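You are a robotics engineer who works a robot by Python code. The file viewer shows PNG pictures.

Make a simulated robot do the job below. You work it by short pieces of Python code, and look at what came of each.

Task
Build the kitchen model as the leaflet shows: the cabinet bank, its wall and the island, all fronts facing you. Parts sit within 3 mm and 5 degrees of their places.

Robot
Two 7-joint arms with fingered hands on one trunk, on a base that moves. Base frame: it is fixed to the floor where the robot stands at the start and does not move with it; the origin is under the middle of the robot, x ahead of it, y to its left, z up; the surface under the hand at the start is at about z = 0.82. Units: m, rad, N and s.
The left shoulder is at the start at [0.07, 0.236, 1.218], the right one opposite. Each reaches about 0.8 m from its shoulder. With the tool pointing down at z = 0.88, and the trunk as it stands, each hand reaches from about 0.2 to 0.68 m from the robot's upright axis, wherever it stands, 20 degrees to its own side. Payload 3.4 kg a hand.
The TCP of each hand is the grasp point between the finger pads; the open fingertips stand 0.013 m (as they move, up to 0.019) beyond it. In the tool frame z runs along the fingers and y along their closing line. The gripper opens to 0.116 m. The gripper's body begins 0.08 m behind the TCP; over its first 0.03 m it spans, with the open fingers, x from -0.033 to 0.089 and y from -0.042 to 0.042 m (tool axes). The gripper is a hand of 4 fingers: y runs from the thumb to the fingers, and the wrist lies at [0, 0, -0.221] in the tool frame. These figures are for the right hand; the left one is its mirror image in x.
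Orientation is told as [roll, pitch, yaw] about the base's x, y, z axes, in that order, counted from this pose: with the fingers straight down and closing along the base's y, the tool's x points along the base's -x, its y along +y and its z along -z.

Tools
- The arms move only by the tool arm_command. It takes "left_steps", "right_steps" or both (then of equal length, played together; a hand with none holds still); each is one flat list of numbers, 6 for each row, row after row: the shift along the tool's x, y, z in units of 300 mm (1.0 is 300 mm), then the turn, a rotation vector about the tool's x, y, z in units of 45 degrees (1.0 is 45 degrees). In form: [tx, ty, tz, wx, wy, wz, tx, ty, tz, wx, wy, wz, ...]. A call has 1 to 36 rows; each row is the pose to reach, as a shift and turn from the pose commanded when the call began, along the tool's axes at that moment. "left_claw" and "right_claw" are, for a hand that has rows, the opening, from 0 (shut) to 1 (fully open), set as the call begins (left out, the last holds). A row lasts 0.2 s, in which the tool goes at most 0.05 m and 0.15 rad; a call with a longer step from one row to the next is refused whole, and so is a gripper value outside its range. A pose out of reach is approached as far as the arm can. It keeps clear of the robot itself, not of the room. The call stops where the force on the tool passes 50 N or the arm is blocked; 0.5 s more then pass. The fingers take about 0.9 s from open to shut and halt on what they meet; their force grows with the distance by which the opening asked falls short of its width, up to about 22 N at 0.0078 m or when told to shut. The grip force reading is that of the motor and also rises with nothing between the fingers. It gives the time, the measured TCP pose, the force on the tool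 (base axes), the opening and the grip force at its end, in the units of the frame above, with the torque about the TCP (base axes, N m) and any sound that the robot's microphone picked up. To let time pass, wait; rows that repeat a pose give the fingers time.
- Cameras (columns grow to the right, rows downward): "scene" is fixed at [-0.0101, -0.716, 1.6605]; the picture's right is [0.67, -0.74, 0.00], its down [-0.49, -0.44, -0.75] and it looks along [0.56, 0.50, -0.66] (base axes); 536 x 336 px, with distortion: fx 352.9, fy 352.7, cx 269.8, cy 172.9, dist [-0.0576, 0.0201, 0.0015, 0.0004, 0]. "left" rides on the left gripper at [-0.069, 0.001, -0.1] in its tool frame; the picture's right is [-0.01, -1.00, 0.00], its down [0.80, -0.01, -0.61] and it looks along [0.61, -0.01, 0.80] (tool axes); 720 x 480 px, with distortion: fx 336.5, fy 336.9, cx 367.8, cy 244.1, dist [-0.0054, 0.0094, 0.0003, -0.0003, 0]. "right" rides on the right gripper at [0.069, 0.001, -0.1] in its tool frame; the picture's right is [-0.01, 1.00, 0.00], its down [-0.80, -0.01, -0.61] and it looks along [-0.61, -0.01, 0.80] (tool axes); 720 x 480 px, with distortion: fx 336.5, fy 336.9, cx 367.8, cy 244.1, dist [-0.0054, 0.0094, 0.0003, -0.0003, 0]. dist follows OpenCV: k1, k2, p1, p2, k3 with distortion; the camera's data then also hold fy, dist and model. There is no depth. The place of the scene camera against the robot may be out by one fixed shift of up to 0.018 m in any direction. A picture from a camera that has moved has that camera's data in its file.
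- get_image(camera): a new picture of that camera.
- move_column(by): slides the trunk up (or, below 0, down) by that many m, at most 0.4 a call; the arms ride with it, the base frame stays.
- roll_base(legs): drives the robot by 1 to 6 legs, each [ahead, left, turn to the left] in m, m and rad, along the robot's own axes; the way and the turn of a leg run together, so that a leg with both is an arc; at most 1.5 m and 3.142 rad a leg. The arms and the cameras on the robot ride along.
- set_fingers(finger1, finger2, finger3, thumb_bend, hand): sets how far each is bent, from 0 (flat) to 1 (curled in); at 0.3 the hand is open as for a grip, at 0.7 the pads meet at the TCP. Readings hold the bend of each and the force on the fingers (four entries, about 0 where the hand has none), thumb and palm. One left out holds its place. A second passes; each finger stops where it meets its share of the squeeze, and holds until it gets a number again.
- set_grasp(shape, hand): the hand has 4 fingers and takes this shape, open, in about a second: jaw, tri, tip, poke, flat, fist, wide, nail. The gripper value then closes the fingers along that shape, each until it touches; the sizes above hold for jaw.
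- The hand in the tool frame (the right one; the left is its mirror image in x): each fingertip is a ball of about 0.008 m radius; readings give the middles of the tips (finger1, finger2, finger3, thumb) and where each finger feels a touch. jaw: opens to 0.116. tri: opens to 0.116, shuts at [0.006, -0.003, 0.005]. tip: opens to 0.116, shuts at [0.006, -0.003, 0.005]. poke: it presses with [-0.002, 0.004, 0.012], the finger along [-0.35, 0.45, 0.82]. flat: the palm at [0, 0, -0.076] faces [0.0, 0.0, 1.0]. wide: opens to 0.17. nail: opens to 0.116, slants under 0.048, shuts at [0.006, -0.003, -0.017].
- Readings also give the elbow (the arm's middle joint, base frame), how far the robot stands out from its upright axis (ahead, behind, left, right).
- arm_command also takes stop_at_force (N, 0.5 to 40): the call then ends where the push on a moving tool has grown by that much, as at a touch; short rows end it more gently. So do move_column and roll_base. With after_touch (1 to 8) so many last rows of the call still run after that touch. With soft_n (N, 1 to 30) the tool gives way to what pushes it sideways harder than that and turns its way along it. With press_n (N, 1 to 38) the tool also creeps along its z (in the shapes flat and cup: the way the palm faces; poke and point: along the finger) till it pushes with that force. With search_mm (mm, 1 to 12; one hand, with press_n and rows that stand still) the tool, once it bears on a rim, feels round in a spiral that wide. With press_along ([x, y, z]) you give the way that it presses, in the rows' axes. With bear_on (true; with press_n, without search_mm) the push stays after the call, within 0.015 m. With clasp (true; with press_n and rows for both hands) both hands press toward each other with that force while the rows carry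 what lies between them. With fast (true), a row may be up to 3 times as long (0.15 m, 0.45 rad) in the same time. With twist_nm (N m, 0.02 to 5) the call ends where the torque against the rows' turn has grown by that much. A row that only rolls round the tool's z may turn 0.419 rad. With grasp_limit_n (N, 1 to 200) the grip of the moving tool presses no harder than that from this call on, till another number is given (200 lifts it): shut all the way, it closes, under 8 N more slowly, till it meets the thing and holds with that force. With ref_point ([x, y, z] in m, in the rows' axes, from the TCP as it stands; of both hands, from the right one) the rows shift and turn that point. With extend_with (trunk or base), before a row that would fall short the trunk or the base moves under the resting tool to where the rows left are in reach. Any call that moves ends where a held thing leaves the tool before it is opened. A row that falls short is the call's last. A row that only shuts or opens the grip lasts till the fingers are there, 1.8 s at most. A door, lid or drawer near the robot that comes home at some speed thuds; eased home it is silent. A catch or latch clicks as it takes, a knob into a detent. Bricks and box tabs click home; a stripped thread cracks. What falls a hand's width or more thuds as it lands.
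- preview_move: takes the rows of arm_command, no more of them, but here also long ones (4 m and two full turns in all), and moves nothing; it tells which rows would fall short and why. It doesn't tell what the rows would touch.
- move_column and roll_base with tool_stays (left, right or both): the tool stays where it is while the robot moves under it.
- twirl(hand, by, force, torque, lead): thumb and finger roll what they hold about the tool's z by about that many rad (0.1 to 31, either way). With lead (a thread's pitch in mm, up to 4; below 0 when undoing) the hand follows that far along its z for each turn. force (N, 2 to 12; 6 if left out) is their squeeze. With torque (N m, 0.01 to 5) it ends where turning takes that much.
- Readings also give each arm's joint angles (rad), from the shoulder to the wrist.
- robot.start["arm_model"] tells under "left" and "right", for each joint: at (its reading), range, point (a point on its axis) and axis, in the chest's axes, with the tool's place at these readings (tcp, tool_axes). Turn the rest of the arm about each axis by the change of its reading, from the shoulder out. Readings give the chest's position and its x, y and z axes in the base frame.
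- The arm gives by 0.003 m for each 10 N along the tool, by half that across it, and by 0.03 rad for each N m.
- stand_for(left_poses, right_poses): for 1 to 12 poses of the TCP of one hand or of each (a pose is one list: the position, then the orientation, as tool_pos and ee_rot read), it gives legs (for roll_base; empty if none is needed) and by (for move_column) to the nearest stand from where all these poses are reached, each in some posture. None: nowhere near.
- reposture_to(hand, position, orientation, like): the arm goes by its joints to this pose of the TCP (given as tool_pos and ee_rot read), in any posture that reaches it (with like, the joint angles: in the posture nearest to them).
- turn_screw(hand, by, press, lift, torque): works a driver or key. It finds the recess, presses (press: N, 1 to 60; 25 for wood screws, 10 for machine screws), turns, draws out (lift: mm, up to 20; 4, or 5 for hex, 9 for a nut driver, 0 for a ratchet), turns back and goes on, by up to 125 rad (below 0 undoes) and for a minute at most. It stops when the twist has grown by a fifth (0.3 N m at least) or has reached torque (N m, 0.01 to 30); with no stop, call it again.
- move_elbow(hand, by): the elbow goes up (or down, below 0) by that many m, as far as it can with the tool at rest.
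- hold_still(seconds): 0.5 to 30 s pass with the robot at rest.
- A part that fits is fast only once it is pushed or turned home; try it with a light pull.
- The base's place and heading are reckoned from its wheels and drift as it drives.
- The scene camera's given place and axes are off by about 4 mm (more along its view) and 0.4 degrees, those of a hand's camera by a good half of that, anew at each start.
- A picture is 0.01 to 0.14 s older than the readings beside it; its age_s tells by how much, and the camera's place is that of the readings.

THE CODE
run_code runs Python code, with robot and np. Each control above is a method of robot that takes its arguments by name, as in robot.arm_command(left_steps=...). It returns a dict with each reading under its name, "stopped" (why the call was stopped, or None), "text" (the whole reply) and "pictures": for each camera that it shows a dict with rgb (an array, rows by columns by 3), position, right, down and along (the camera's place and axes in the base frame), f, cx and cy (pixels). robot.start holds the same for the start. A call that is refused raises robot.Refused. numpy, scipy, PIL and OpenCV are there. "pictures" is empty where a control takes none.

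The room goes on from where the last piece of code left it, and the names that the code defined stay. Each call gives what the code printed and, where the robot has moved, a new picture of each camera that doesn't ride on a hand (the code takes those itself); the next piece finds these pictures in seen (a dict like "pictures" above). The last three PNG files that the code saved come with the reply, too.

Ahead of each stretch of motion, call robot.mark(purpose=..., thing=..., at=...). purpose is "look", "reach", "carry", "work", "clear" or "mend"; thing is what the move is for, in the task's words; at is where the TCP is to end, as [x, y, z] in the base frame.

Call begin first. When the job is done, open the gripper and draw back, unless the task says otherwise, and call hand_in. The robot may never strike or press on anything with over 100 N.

Request:
begin()

```text
The code runs in /workdir/runs/start0.
time_s: 0.0
left_tool_pos: [0.453, 0.0695, 1.1794]
left_ee_rot: [0.001, 0.0, 0.001]
left_wrist_force: [-0.6, 0.4, 0.1]
left_wrist_torque: [-0.02, 0.0, -0.04]
left_opening: 0.1158
left_grasp_force: 0.1
left_shape: jaw
left_bend: [0.3, 0.3, 0.3, 0.3]
left_finger forces: [0.0, 0.0, 0.0, 0.1, 0.0, 0.1]
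left_fingertips: [[-0.0193, 0.0659, 0.0048], [0.0194, 0.0661, 0.0055], [0.0188, -0.0657, 0.005], [-0.0192, -0.0664, 0.0047]]
left_joint angles: [1.951, 0.447, -1.482, 1.553, -1.225, 1.82, -0.403]
left_elbow: [0.3104, 0.3271, 1.3149]
right_tool_pos: [0.4018, -0.254, 1.0958]
right_ee_rot: [0.001, 0.001, -0.001]
right_wrist_force: [-0.5, -0.4, -0.2]
right_wrist_torque: [-0.02, 0.0, -0.02]
right_opening: 0.1158
right_grasp_force: 0.1
right_shape: jaw
right_bend: [0.3, 0.3, 0.3, 0.3]
right_finger forces: [0.1, 0.1, 0.0, 0.0, 0.0, 0.1]
right_fingertips: [[0.019, 0.0655, 0.0054], [-0.0189, 0.0656, 0.0049], [-0.0186, -0.0665, 0.0051], [0.0192, -0.0659, 0.005]]
right_joint angles: [-0.414, 2.241, 0.564, 2.075, 2.133, -1.332, -0.81]
right_elbow: [0.1662, -0.4396, 1.3769]
trunk travel left (down, up): [-0.725, 0.215]
robot x, y, heading: [-0.0013, -0.0003, -0.0]
stands out: [0.548, 0.263, 0.392, 0.519]
chest position: [0.0027, -0.0004, 1.2184]
chest axes: [[1.0, 0.0, -0.0026], [0.0, 1.0, 0.0007], [0.0026, -0.0007, 1.0]]
at 0 s; pictures: scene
```

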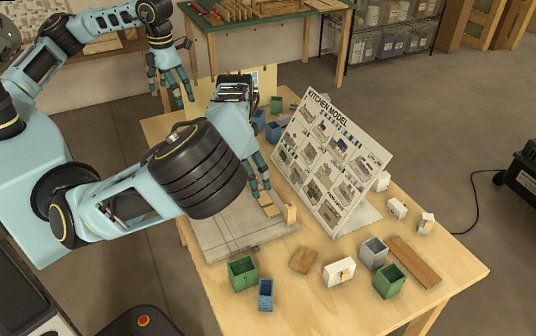

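```python
from PIL import Image
import cv2, json
print(robot.start.keys())
P={}
for c in ['scene','left','right']:
    r=robot.get_image(camera=c)
    p=r['pictures'][c]; P[c]=p
    print(c,{k:v for k,v in p.items() if k!='rgb'})
    im=Image.fromarray(p['rgb'])
    im.resize((im.width*2,im.height*2),Image.LANCZOS).save(f'{c}0.png')
print(robot.start['arm_model'])
print([m for m in dir(robot) if not m.startswith('_')])
```

```text
dict_keys(['stopped', 'text', 'time_s', 'left_tool_pos', 'left_ee_rot', 'left_wrist_force', 'left_wrist_torque', 'left_opening', 'left_grasp_force', 'left_shape', 'left_bend', 'left_finger forces', 'left_fingertips', 'left_joint angles', 'left_elbow', 'right_tool_pos', 'right_ee_rot', 'right_wrist_force', 'right_wrist_torque', 'right_opening', 'right_grasp_force', 'right_shape', 'right_bend', 'right_finger forces', 'right_fingertips', 'right_joint angles', 'right_elbow', 'trunk travel left (down, up)', 'robot x, y, heading', 'stands out', 'chest position', 'chest axes', 'pictures', 'arm_model'])
scene {'position': array([-0.0101, -0.716 ,  1.6605]), 'right': array([ 0.67  , -0.7423,  0.    ]), 'down': array([-0.4922, -0.4442, -0.7486]), 'along': array([ 0.5557,  0.5016, -0.663 ]), 'f': 352.9, 'cx': 269.8, 'cy': 172.9, 'fy': 352.7, 'dist': array([-0.0576,  0.0201,  0.0015,  0.0004,  0.    ]), 'model': 'radial', 'age_s': 0.046}
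left {'position': array([0.522 , 0.0707, 1.2789]), 'right': array([ 1.e-02, -1.e+00, -3.e-04]), 'down': array([-0.7956, -0.0082,  0.6058]), 'along': array([-0.6058, -0.0058, -0.7956]), 'f': 336.5, 'cx': 367.8, 'cy': 244.1, 'fy': 336.9, 'dist': array([-0.0054,  0.0094,  0.0003, -0.0003,  0.    ]), 'model': 'radial', 'age_s': 0.037}
right {'position': array([ 0.3312, -0.2533,  1.1966]), 'right': array([8.4e-03, 1.0e+00, 8.0e-04]), 'down': array([ 0.7952, -0.0073,  0.6063]), 'along': array([ 0.6063, -0.0045, -0.7952]), 'f': 336.5, 'cx': 367.8, 'cy': 244.1, 'fy': 336.9, 'dist': array([-0.0054,  0.0094,  0.0003, -0.0003,  0.    ]), 'model': 'radial', 'age_s': 0.03}
{'left': {'at': [1.95093, 0.44611, -1.48161, 1.55369, -1.22557, 1.81985, -0.40335], 'range': [[-1.15192, 2.96706], [-0.40143, 2.56563], [-2.56563, 2.56563], [0.03491, 2.51327], [-2.86234, 2.86234], [-2.00713, 2.00713], [-3.00197, 3.00197]], 'point': [[0.0668, 0.17, 0.0001], [0.0668, 0.2369, 0.0001], [0.1355, 0.2724, 0.0277], [0.3062, 0.3292, 0.0992], [0.3669, 0.2555, 0.1329], [0.4452, 0.0717, 0.1844], [0.4455, 0.0716, 0.1294]], 'axis': [[0.0, -1.0, 0.0007], [-0.3735, 0.0006, 0.9276], [-0.8369, -0.4316, -0.3366], [0.4076, -0.081, -0.9095], [-0.3796, 0.8909, -0.2494], [0.9195, 0.3932, 0.005], [-0.0058, 0.0008, 1.0]], 'slides': [False, False, False, False, False, False, False], 'tcp': [0.4465, 0.0715, -0.037], 'tool_axes': [[-1.0, -0.0008, -0.0058], [-0.0008, 1.0, -0.0008], [0.0058, -0.0008, -1.0]]}, 'right': {'at': [-0.41312, 2.24083, 0.56426, 2.07502, 2.13314, -1.33151, -0.80966], 'range': [[-1.15192, 2.96706], [-0.40143, 2.56563], [-2.56563, 2.56563], [0.03491, 2.51327], [-2.86234, 2.86234], [-2.00713, 2.00713], [-3.00197, 3.00197]], 'point': [[0.0668, -0.1683, 0.0004], [0.0668, -0.2352, 0.0004], [0.0872, -0.2995,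 0.0472], [0.1616, -0.44, 0.1577], [0.2494, -0.39, 0.1499], [0.3949, -0.2519, 0.1015], [0.3952, -0.252, 0.0465]], 'axis': [[0.0, -1.0, 0.0007], [-0.9169, 0.0003, 0.399], [0.2478, -0.7834, 0.57], [-0.2261, 0.5254, 0.8203], [0.7051, 0.6693, -0.2343], [0.6891, -0.7246, 0.004], [0.0048, -0.001, -1.0]], 'slides': [False, False, False, False, False, False, False], 'tcp': [0.396, -0.2521, -0.1199], 'tool_axes': [[-1.0, 0.0008, -0.0048], [0.0008, 1.0, -0.001], [0.0048, -0.001, -1.0]]}}
['Refused', 'start']
at 0 s; pictures: scene0.png, left0.png, right0.png
```

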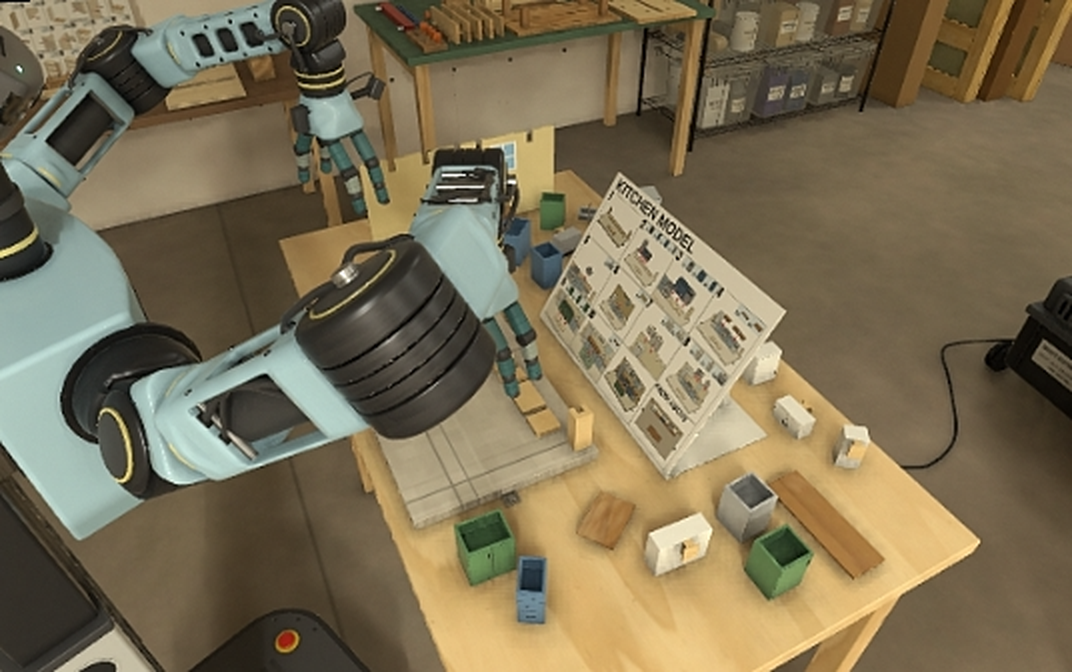

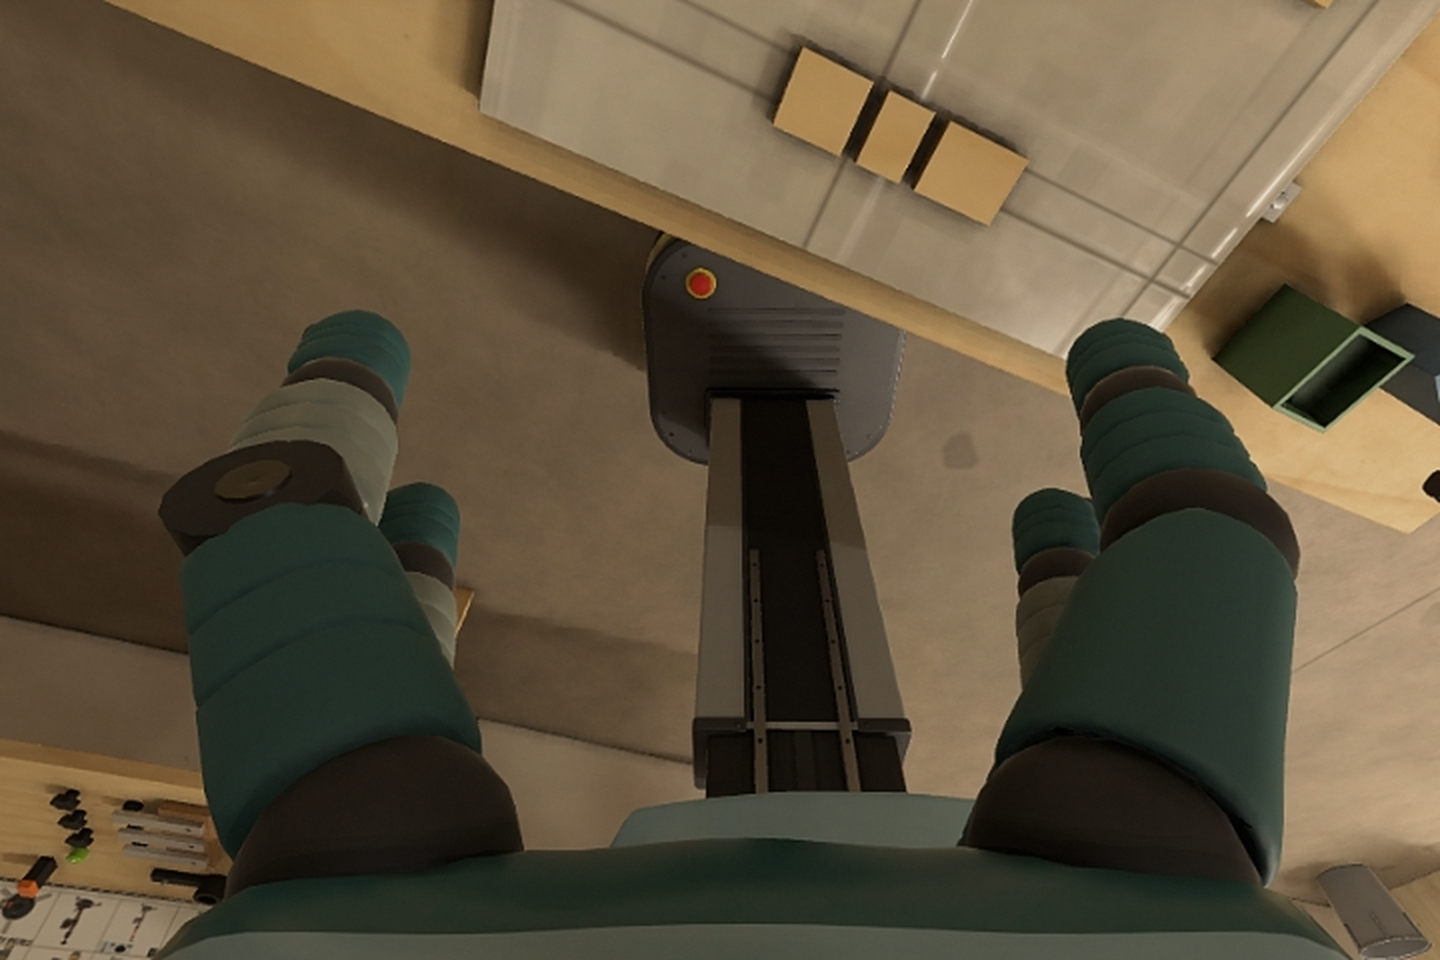

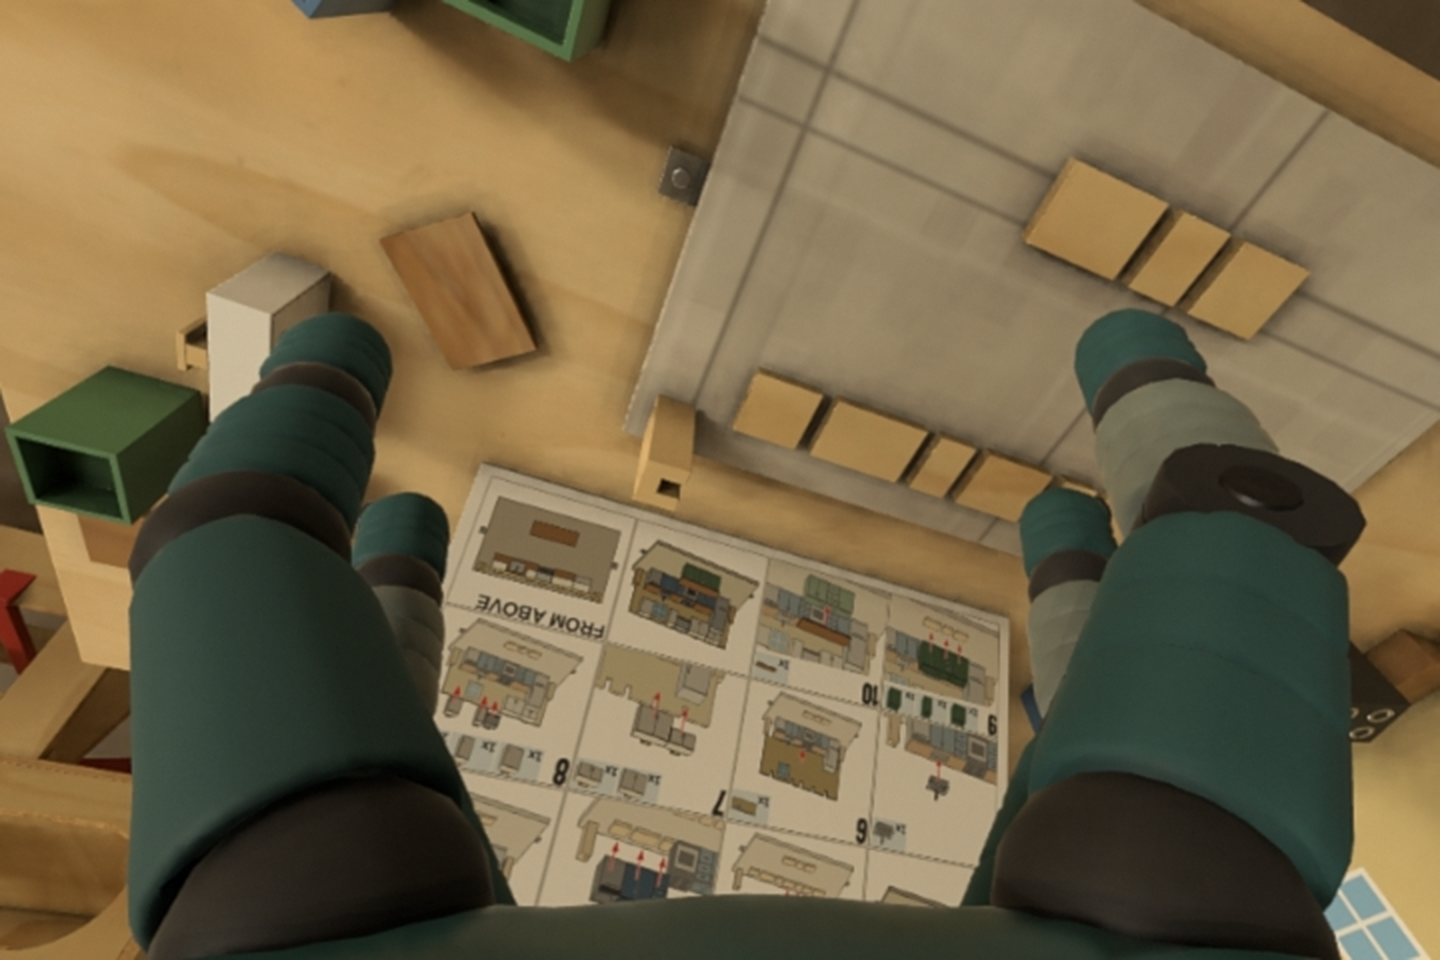

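```python
from scipy.spatial.transform import Rotation as Rot, Slerp
from PIL import ImageDraw
np.set_printoptions(precision=4,suppress=True,linewidth=160)
R0=np.diag([-1.,1,-1])
def rpy2R(rpy): return Rot.from_euler('xyz',rpy).as_matrix()@R0
def R2rpy(R): return Rot.from_matrix(R@R0.T).as_euler('xyz')
def Kof(p): return np.array([[p['f'],0,p['cx']],[0,p['fy'],p['cy']],[0,0,1.]])
def Rc(p):
    M=np.array([p['right'],p['down'],p['along']],float); u,s,vt=np.linalg.svd(M); return u@vt
def ray(p,uv):
    uv=np.array(uv,float).reshape(-1,1,2)
    n=cv2.undistortPoints(uv,Kof(p),np.array(p['dist'],float)).reshape(-1,2)
    d=np.c_[n,np.ones(len(n))]@Rc(p)
    return d/np.linalg.norm(d,axis=1,keepdims=True)
def onz(p,uv,z):
    d=ray(p,uv); t=(z-p['position'][2])/d[:,2]
    return p['position']+d*t[:,None]
def proj(p,X):
    X=np.array(X,float).reshape(-1,3)
    c=(X-p['position'])@Rc(p).T
    x=c[:,0]/c[:,2]; y=c[:,1]/c[:,2]; k1,k2,p1,p2,k3=p['dist']; r2=x*x+y*y
    f=1+k1*r2+k2*r2*r2+k3*r2**3
    xd=x*f+2*p1*x*y+p2*(r2+2*x*x); yd=y*f+p1*(r2+2*y*y)+2*p2*x*y
    o=np.c_[p['f']*xd+p['cx'],p['fy']*yd+p['cy']]
    o[c[:,2]<=0]=-1e4
    return o
def tri(obs):
    A=np.zeros((3,3));b=np.zeros(3)
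    for p,uv in obs:
        d=ray(p,uv)[0]; M=np.eye(3)-np.outer(d,d); A+=M; b+=M@p['position']
    X=np.linalg.solve(A,b)
    return X,[np.round(proj(p,X)[0]-uv,1) for p,uv in obs]
def warp(p,O,U,V,w,h,res):
    jj,ii=np.meshgrid(np.arange(int(w/res)),np.arange(int(h/res)))
    X=np.array(O)+jj[...,None]*res*np.array(U)+ii[...,None]*res*np.array(V)
    m=proj(p,X.reshape(-1,3)).reshape(*jj.shape,2).astype(np.float32)
    return cv2.remap(p['rgb'],m[...,0],m[...,1],cv2.INTER_CUBIC)
def crop(p,box,s,name,grid=20,rot=False):
    x0,y0,x1,y1=box
    a=p['rgb'][y0:y1,x0:x1]
    a=cv2.resize(a,None,fx=s,fy=s,interpolation=cv2.INTER_CUBIC)
    im=Image.fromarray(a); d=ImageDraw.Draw(im)
    if grid:
        for x in range((x0//grid+1)*grid,x1,grid):
            X=(x-x0+.5)*s; d.line([X,0,X,8],fill='red'); d.text((X+2,8),str(x),fill='red')
        for y in range((y0//grid+1)*grid,y1,grid):
            Y=(y-y0+.5)*s; d.line([0,Y,8,Y],fill='red'); d.text((10,Y-5),str(y),fill='red')
    if rot: im=im.rotate(180)
    im.save(name)
S0=P['scene'];L0=P['left'];Rr0=P['right']
crop(S0,(170,50,400,250),6,'a.png')
crop(S0,(190,160,500,336),5,'b.png')
print('table edge',onz(L0,[[53,0],[530,197]],0.82))
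print('plate',onz(L0,[[240,55],[532,178]],0.83), onz(Rr0,[[312,215],[382,0]],0.83))
print('leaflet bottom',onz(Rr0,[[241,232],[504,308]],0.82), onz(S0,[[334,238],[271,158]],0.82))
print('table corners',onz(S0,[[140,120],[285,85],[489,271]],0.82))
```

```text
table edge [[ 0.5055  0.416   0.82  ]
 [ 0.2669 -0.1832  0.82  ]]
plate [[ 0.4577  0.2203  0.83  ]
 [ 0.3039 -0.1711  0.83  ]] [[ 0.5631 -0.3267  0.83  ]
 [ 0.3401 -0.2405  0.83  ]]
leaflet bottom [[ 0.5959 -0.4289  0.82  ]
 [ 0.7526 -0.0321  0.82  ]] [[ 0.6053 -0.4182  0.82  ]
 [ 0.7604 -0.0266  0.82  ]]
table corners [[ 0.5735  0.5761  0.82  ]
 [ 1.2411  0.3104  0.82  ]
 [ 0.7979 -0.8078  0.82  ]]
at 0 s; pictures: a.png, b.png
```

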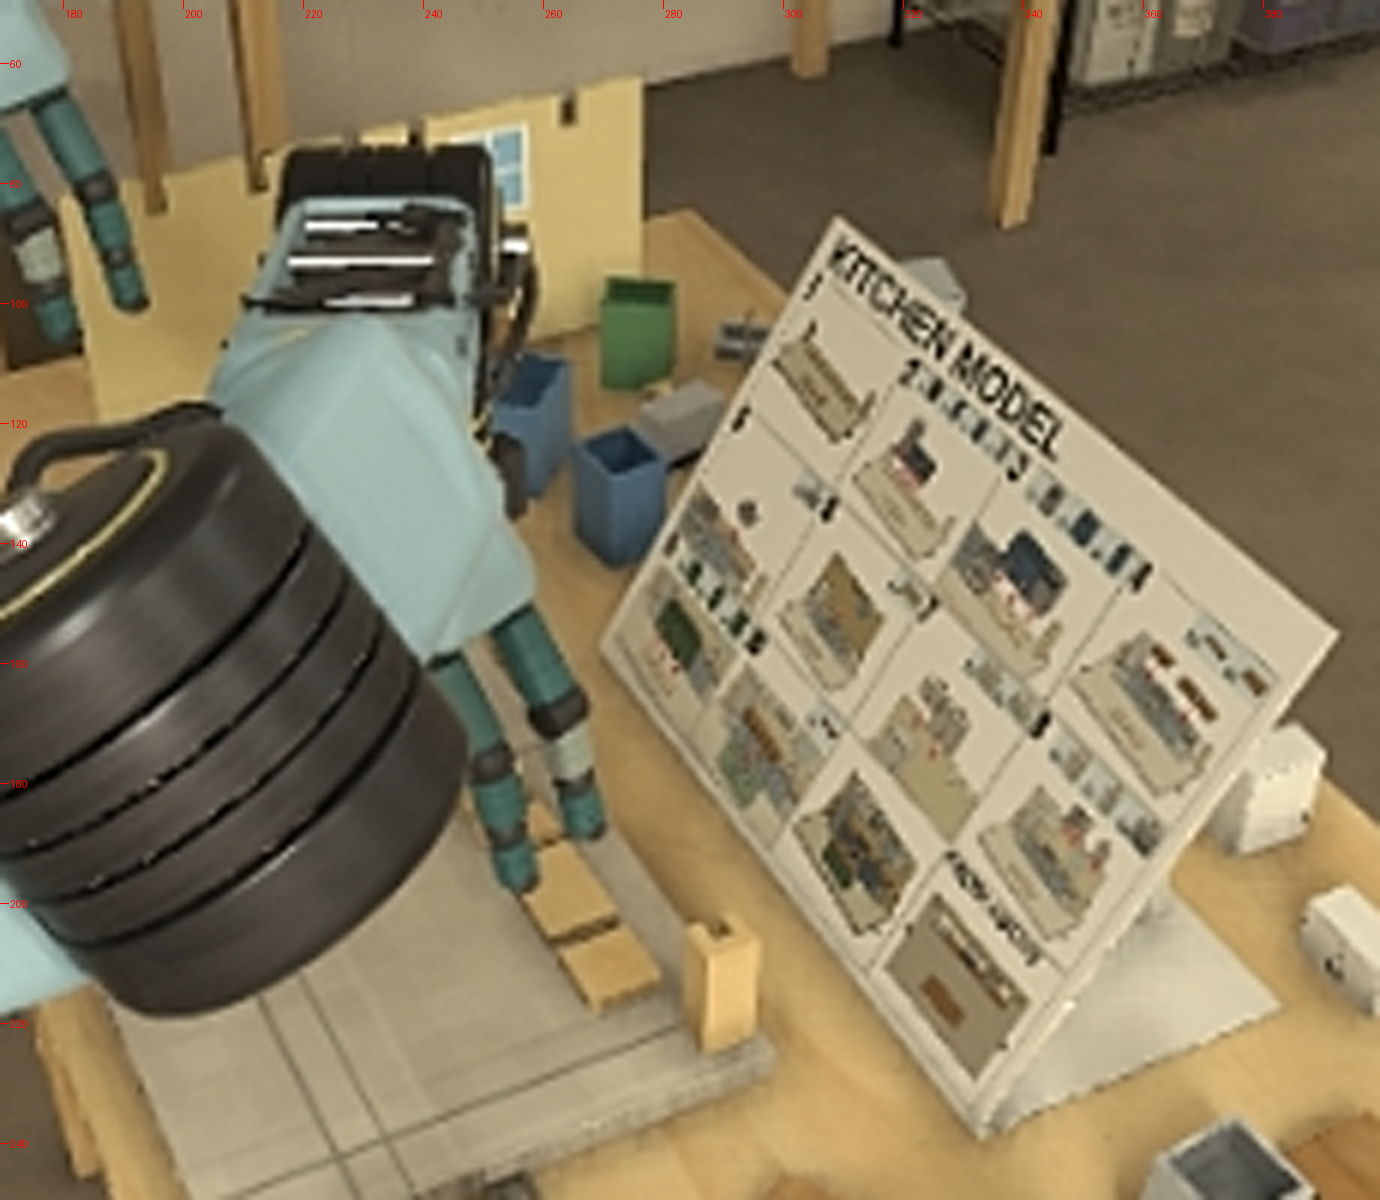

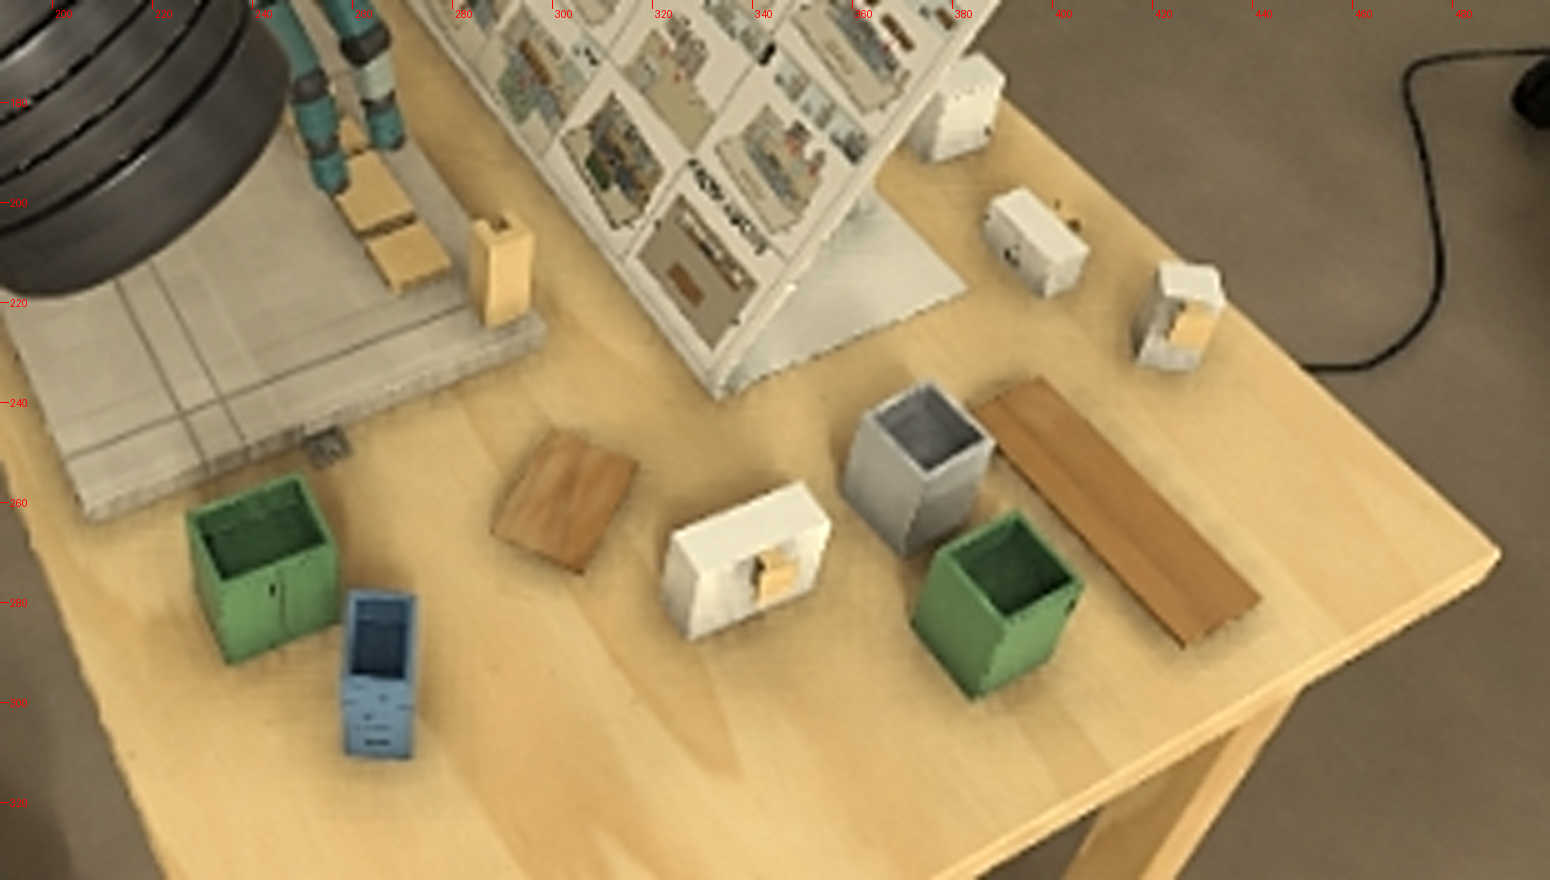

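```python
th=np.radians(-21.55)
Tu=np.array([np.cos(th),np.sin(th),0]);Tv=np.array([-np.sin(th),np.cos(th),0]);Tz=np.array([0,0,1.])
TR=np.c_[Tu,Tv,Tz]
def toT(X): return np.array(X)@TR
def frT(X): return np.array(X)@TR.T
def onplane(p,uv,O,n):
    d=ray(p,uv); t=((np.array(O)-p['position'])@n)/(d@n)
    return p['position']+d*t[:,None]
print(toT(onz(S0,[[333,238.5],[270,158]],0.822)))
print('top right',toT(onplane(S0,[[392.5,155]],frT([0,-0.168,0]),Tv)))
print('top left',toT(onplane(S0,[[308.5,85.5]],frT([0,0.253,0]),Tv)))
def topmap(p,z,name,u0=0.28,u1=1.08,v0=-0.5,v1=0.8,res=0.001):
    a=warp(p,frT([u1,v1,z]),-Tv,-Tu,v1-v0,u1-u0,res)
    im=Image.fromarray(a); d=ImageDraw.Draw(im)
    st=0.1 if res>0.0006 else (0.02 if res>0.00015 else 0.01)
    for u in np.arange(np.ceil(u0/st)*st,u1,st):
        y=(u1-u)/res; d.line([0,y,10,y],fill='red'); d.text((12,y-5),f'{u:.2f}',fill='red')
        for v in np.arange(np.ceil(v0/st)*st,v1,st):
            x=(v1-v)/res; d.line([x-2,y,x+2,y],fill='red'); d.line([x,y-2,x,y+2],fill='red')
    for v in np.arange(np.ceil(v0/st)*st,v1,st):
        x=(v1-v)/res; d.line([x,0,x,10],fill='red'); d.text((x+2,10),f'{v:.2f}',fill='red')
    im.save(name)
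topmap(S0,0.82,'a.png')
topmap(Rr0,0.83,'b.png')
crop(Rr0,(200,220,520,460),5,'c.png',grid=0,rot=True)
```

```text
[[ 0.7118 -0.1681  0.822 ]
 [ 0.7126  0.254   0.822 ]]
top right [[ 0.8616 -0.168   1.0862]]
top left [[0.8586 0.253  1.0893]]
at 0 s; pictures: a.png, b.png, c.png
```

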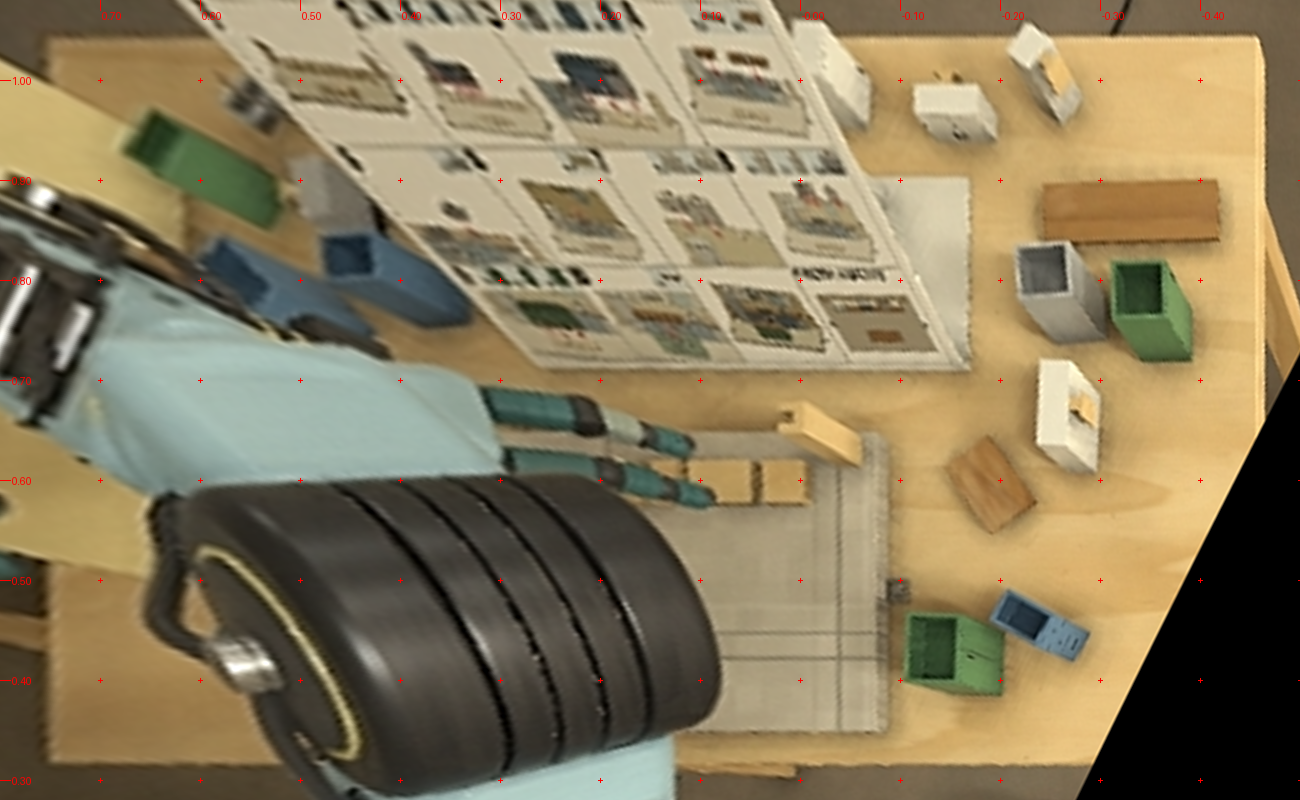

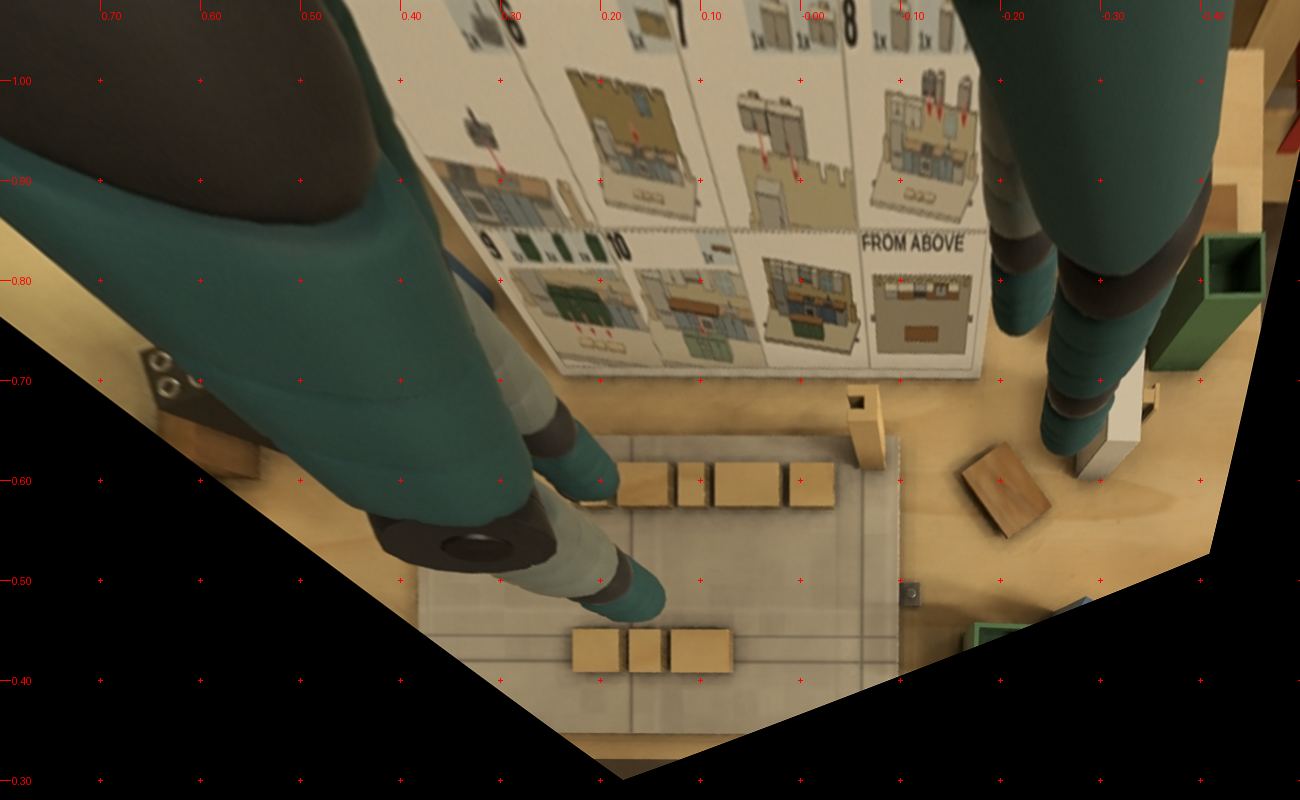

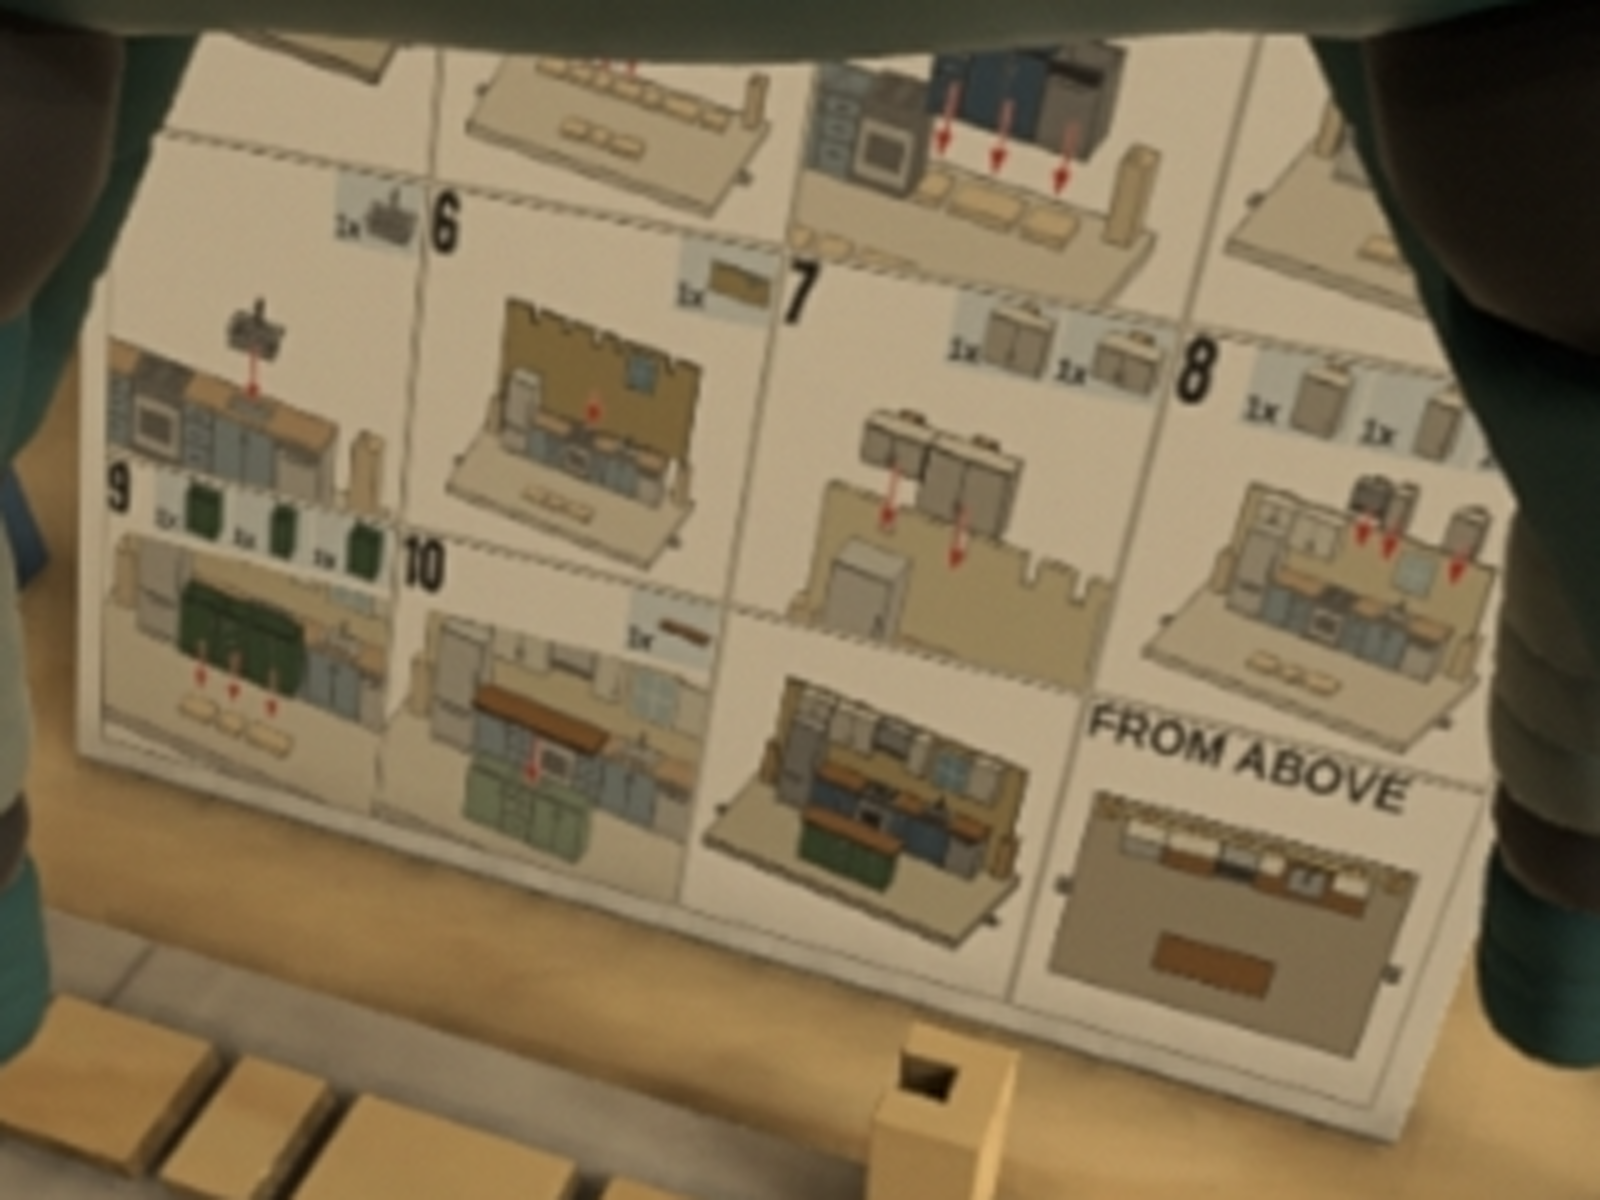

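```python
from scipy.optimize import least_squares
AM=robot.start['arm_model']
def fk(h,q,full=False):
    m=AM[h]; Rr=np.eye(3); t=np.zeros(3); pts=[]
    for i in range(7):
        a=np.array(m['axis'][i]); a=a/np.linalg.norm(a); p=np.array(m['point'][i])
        pts.append(Rr@p+t)
        Ri=Rot.from_rotvec(a*(q[i]-m['at'][i])).as_matrix()
        t=t+Rr@(p-Ri@p); Rr=Rr@Ri
    pos=Rr@np.array(m['tcp'])+t; Rt=Rr@np.array(m['tool_axes']).T
    return (pos,Rt,np.array(pts)) if full else (pos,Rt)
st=robot.start
for h in ['left','right']:
    pos,Rt,pts=fk(h,st[h+'_joint angles'],True)
    C=np.array(st['chest axes']).T
    print(h,C@pos+st['chest position'],st[h+'_tool_pos'],R2rpy(C@Rt))
    print(np.linalg.norm(pts[3]-pts[1]),np.linalg.norm(pts[5]-pts[3]))
# base geometry
print('e-stop',tri([(L0,(350.5,142)),(S0,(143.5,320.5))]))
for z in [0.15,0.2,0.25,0.3]:
    print(z,onz(L0,[[355,199],[418,200],[323,150],[452,175],[335,118]],z)[:,:2].ravel())
print('column top',onplane(L0,[[348,360],[454,360]],[-0.1,0,0],np.array([1.,0,0])))
print(st['text'][-600:])
crop(S0,(0,0,268,336),4,'a.png')
```

```text
left [0.4493 0.0715 1.1803] [0.453, 0.0695, 1.1794] [-0.0005 -0.0025  0.0026]
0.2750499236543012 0.3047725243262517
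right [ 0.3982 -0.2526  1.0969] [0.4018, -0.254, 1.0958] [-0.001  -0.0009 -0.0005]
0.2750879314270044 0.30490808515153756
e-stop (array([0.1386, 0.1214, 0.2511]), [array([-0.1,  0.1]), array([0.1, 0. ])])
0.15 [-0.1214  0.1136 -0.1232 -0.128   0.0718  0.2224 -0.0178 -0.2416  0.1812  0.1753]
0.2 [-0.0929  0.1117 -0.0946 -0.1192  0.0918  0.2157  0.0061 -0.2278  0.1963  0.1707]
0.25 [-0.0644  0.1098 -0.0661 -0.1104  0.1117  0.2089  0.03   -0.214   0.2114  0.166 ]
0.3 [-0.0359  0.1079 -0.0375 -0.1016  0.1316  0.2022  0.0539 -0.2001  0.2265  0.1614]
column top [[-0.1     0.1062  0.8639]
 [-0.1    -0.1172  0.8625]]
orce: 0.1
right_shape: jaw
right_bend: [0.3, 0.3, 0.3, 0.3]
right_finger forces: [0.1, 0.1, 0.0, 0.0, 0.0, 0.1]
right_fingertips: [[0.019, 0.0655, 0.0054], [-0.0189, 0.0656, 0.0049], [-0.0186, -0.0665, 0.0051], [0.0192, -0.0659, 0.005]]
right_joint angles: [-0.414, 2.241, 0.564, 2.075, 2.133, -1.332, -0.81]
right_elbow: [0.1662, -0.4396, 1.3769]
trunk travel left (down, up): [-0.725, 0.215]
robot x, y, heading: [-0.0013, -0.0003, -0.0]
stands out: [0.548, 0.263, 0.392, 0.519]
chest position: [0.0027, -0.0004, 1.2184]
chest axes: [[1.0, 0.0, -0.0026], [0.0, 1.0, 0.0007], [0.0026, -0.0007, 1.0]]
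at 0 s; pictures: a.png
```

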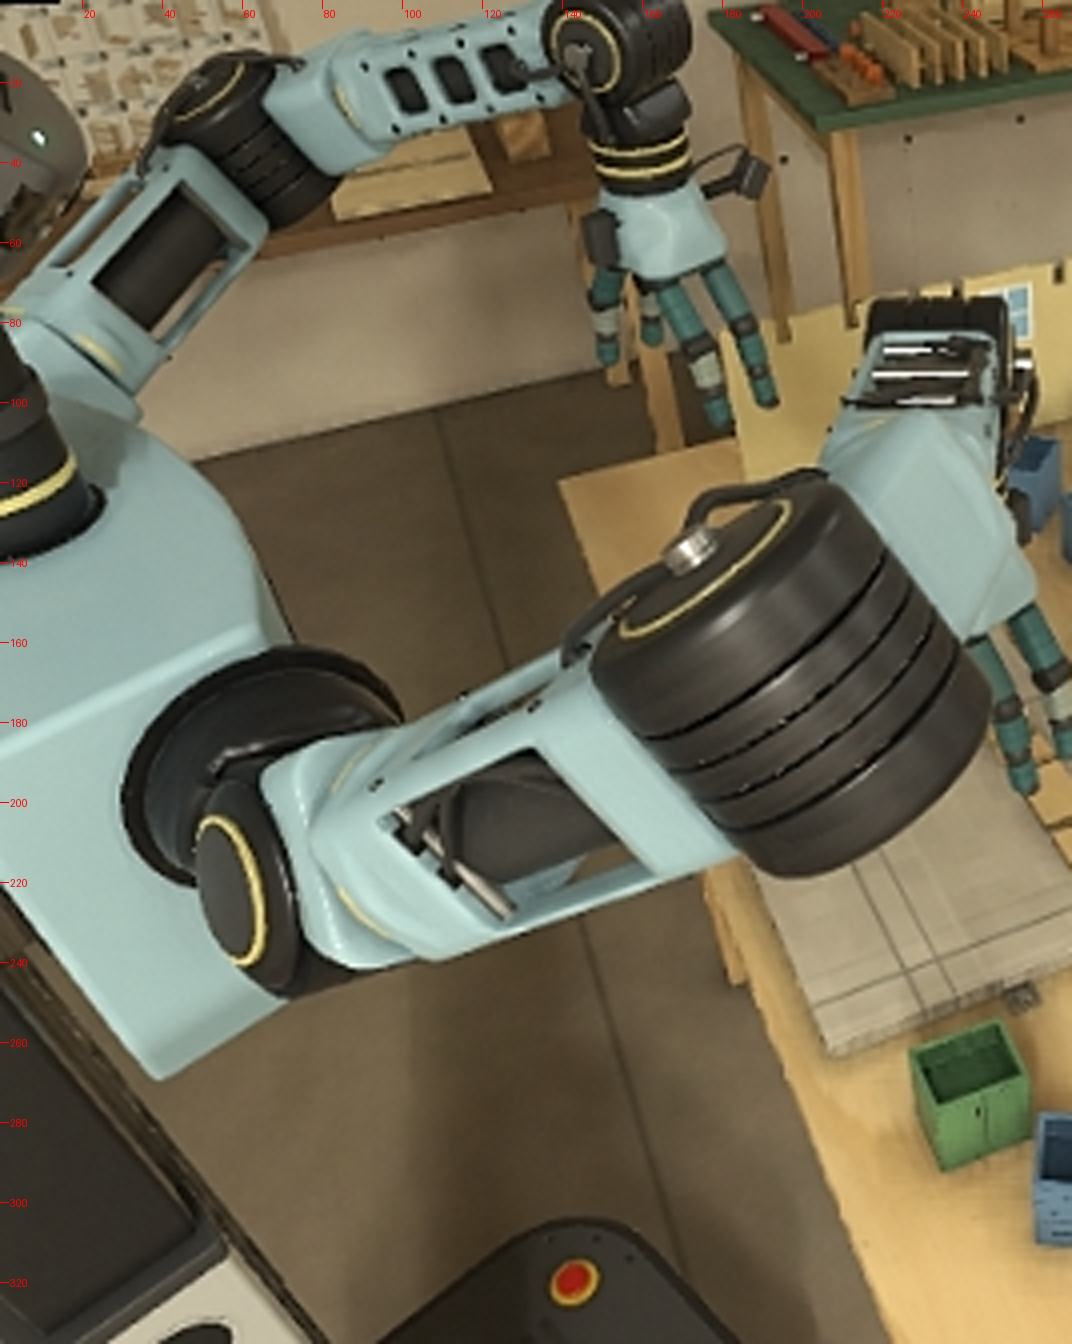

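```python
for y in [-0.1,-0.13,-0.16]:
    print(y,onplane(S0,[[39,269],[72,249]],[0,y,0],np.array([0,1.,0])))
for x in [0.03,0.06,0.1,0.13]:
    print(x,onplane(L0,[[380,397],[312,405]],[x,0,0],np.array([1.,0,0])))
for z in [0.92,0.95,0.98]: print('fridge?',toT(onz(S0,[[325,96]],z)))

# ---- motion helpers (table frame: u ahead, v left, z up) ----
FR={'th':th,'o':np.zeros(3)}
def TRm(): return Rot.from_euler('z',FR['th']).as_matrix()
def toT(X): return (np.array(X,float)-FR['o'])@TRm()
def frT(X): return np.array(X,float)@TRm().T+FR['o']
def RT(yaw,pitch=0,roll=0):
    # tool orientation in table frame (degrees): yaw about z after pitch/roll in the hand's own level frame
    return rpy2R(np.radians([roll,pitch,yaw]))
ST={'r':robot.start}; CMD={}
def sync(h,r=None):
    r=r or ST['r']; CMD[h]=(np.array(r[h+'_tool_pos'],float),rpy2R(r[h+'_ee_rot']))
for h in ['left','right']: sync(h)
def meas(h,r=None):
    r=r or ST['r']; return toT(r[h+'_tool_pos']), TRm().T@rpy2R(r[h+'_ee_rot'])
def cmdT(h): return toT(CMD[h][0]), TRm().T@CMD[h][1]
def show(h,r=None):
    r=r or ST['r']; p,R=meas(h,r)
    print(h,'T',p,'rpy',np.degrees(R2rpy(R)).round(1),'F',(np.array(r[h+'_wrist_force'])@TRm()).round(1),'Tq',(np.array(r[h+'_wrist_torque'])@TRm()).round(2),'open',r[h+'_opening'],'gf',r[h+'_grasp_force'],'q',r[h+'_joint angles'],'stop',r['stopped'])
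def dense(start,wps,blend=0.03):
    Ps=[start[0]]+[np.array(w[0],float) for w in wps]; Rs=[start[1]]
    for w in wps: Rs.append(w[1] if w[1] is not None else Rs[-1])
    pts=[Ps[0]];rs=[Rs[0]]
    for i in range(len(Ps)-1):
        rv=Rot.from_matrix(Rs[i+1]@Rs[i].T).as_rotvec()
        n=max(1,int(np.ceil(max(np.linalg.norm(Ps[i+1]-Ps[i]),np.linalg.norm(rv)/3)/0.001)))
        for k in range(1,n+1):
            pts.append(Ps[i]+(Ps[i+1]-Ps[i])*k/n); rs.append(Rot.from_rotvec(rv*k/n).as_matrix()@Rs[i])
    pts=np.array(pts); rs=np.array(rs); N=len(pts); w=int(blend/0.001)
    if w>0 and len(wps)>1:
        p2=pts.copy(); r2=rs.copy()
        for i in range(N):
            k=min(w,i,N-1-i)
            if k>0:
                p2[i]=pts[i-k:i+k+1].mean(0); u,s,vt=np.linalg.svd(rs[i-k:i+k+1].mean(0)); r2[i]=u@vt
        pts,rs=p2,r2
    return pts,rs
def sample(pts,rs,v=0.04,w=0.135,n=None,ease=True):
    dp=np.linalg.norm(np.diff(pts,axis=0),axis=1); dr=Rot.from_matrix(np.einsum('nij,nkj->nik',rs[1:],rs[:-1])).magnitude()
    c=np.r_[0,np.cumsum(np.maximum(dp/v,dr/w)+1e-9)]
    need=int(np.ceil(c[-1]+(1.0 if ease and c[-1]>1 else 0)))
    if n is None: return max(need,1)
    wt=np.ones(n)
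    if ease and n>2: wt[0]=0.6; wt[-1]=0.45
    s=np.cumsum(wt)/wt.sum()*c[-1]
    out=[]
    for x in s:
        i=min(np.searchsorted(c,x),len(c)-1); i=max(i,1); f=np.clip((x-c[i-1])/(c[i]-c[i-1]),0,1)
        rv=Rot.from_matrix(rs[i]@rs[i-1].T).as_rotvec()
        out.append((pts[i-1]+(pts[i]-pts[i-1])*f,Rot.from_rotvec(rv*f).as_matrix()@rs[i-1]))
    return out
def rows(start,poses):
    p0,Ra=start; o=[]
    for p,R in poses:
        o+=list(Ra.T@(p-p0)/0.3)+list(Rot.from_matrix(Ra.T@R).as_rotvec()/(np.pi/4))
    return [float(x) for x in o]
def plan(paths,v=0.04,w=0.135,blend=0.03,nmin=1,ease=True):
    D={h:dense(cmdT(h),wp,blend) for h,wp in paths.items()}
    n=max([sample(*D[h],v,w,None,ease) for h in D]+[nmin])
    return {h:sample(*D[h],v,w,n,ease) for h in D},n
def go(left=None,right=None,v=0.04,w=0.135,blend=0.03,nmin=1,hold=0,ease=True,quiet=False,**kw):
    paths={h:p for h,p in (('left',left),('right',right)) if p is not None}
    S,n=plan(paths,v,w,blend,nmin,ease)
    for h in S: S[h]=S[h]+[S[h][-1]]*hold
    n+=hold; nch=int(np.ceil(n/36)); per=int(np.ceil(n/nch))
    for i in range(0,n,per):
        a={h+'_steps':rows(cmdT(h),S[h][i:i+per]) for h in S}
        r=robot.arm_command(**a,**kw); ST['r']=r
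        special=any(k in kw for k in ('press_n','soft_n','search_mm','extend_with'))
        for h in S:
            p,R=S[h][i:i+per][-1]; CMD[h]=(frT(p),TRm()@R)
            e=np.linalg.norm(CMD[h][0]-r[h+'_tool_pos'])
            if r['stopped'] or special or e>0.004:
                if not special and not r['stopped']: print('!! off by',h,round(e,4))
                sync(h)
        if r['stopped']: print('STOPPED',r['stopped']); break
    extra=[l for l in r['text'].split('\n') if not any(l.startswith(k) for k in ('left_','right_','time_s','trunk tr','robot x','stands out','chest ','at '))]
    if extra: print('NOTE',extra)
    if not quiet:
        for h in S: show(h)
    return r
def prev(left=None,right=None,v=0.08,w=0.25,blend=0.03):
    paths={h:p for h,p in (('left',left),('right',right)) if p is not None}
    S,n=plan(paths,v,w,blend)
    r=robot.preview_move(**{h+'_steps':rows(cmdT(h),S[h][:36]) for h in S})
    print(n,'rows:',r['text'][:900]); return r
def baseT(r=None):
    r=r or ST['r']; x,y,a=r['robot x, y, heading']; return toT([x,y,0])[:2],a-FR['th']
def drive(u,v,hd=0.,**kw):
    (b,a)=baseT(); d=np.array([u,v])-b; c,s=np.cos(a),np.sin(a); d=np.array([c*d[0]+s*d[1],-s*d[0]+c*d[1]]); t=np.radians(hd)-a
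    if abs(t)>1e-3:
        V=np.array([[np.sin(t),-(1-np.cos(t))],[1-np.cos(t),np.sin(t)]])/t; d=np.linalg.solve(V,d)
    r=robot.roll_base(legs=[[float(d[0]),float(d[1]),float(t)]],**kw); ST['r']=r
    for h in ['left','right']: sync(h)
    print('base',baseT(),r['stopped']); return r
def mark(purpose,thing,at): robot.mark(purpose=purpose,thing=thing,at=[float(x) for x in frT(at)])
PICS=[]
def snap(c,name=None,s=2,rot=False):
    r=robot.get_image(camera=c); p=dict(r['pictures'][c]); p['cam']=c; p['FR']={'th':FR['th'],'o':FR['o'].copy()}; p['st']={k:v for k,v in ST['r'].items() if k not in('pictures','text','arm_model')}
    PICS.append(p); p['id']=len(PICS)-1
    if name: crop(p,(0,0,p['rgb'].shape[1],p['rgb'].shape[0]),s,name,grid=50,rot=rot)
    print('pic',p['id'],c)
    return p
print(robot.get_image(camera='left').keys())
```

```text
-0.1 [[-0.0317 -0.1     1.0475]
 [ 0.0383 -0.1     1.0453]]
-0.13 [[-0.0306 -0.13    1.0773]
 [ 0.0359 -0.13    1.0753]]
-0.16 [[-0.0296 -0.16    1.1072]
 [ 0.0336 -0.16    1.1052]]
0.03 [[0.03   0.0474 1.0139]
 [0.03   0.1485 1.0267]]
0.06 [[0.06   0.0488 1.0301]
 [0.06   0.1437 1.0421]]
0.1 [[0.1    0.0507 1.0516]
 [0.1    0.1374 1.0626]]
0.13 [[0.13   0.0521 1.0678]
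 [0.13   0.1327 1.078 ]]
fridge? [[1.052  0.4152 0.92  ]]
fridge? [[1.0196 0.3713 0.95  ]]
fridge? [[0.9873 0.3273 0.98  ]]
dict_keys(['stopped', 'text', 'taken', 'pictures'])
at 0 s; pictures: none, as the robot has not moved
```

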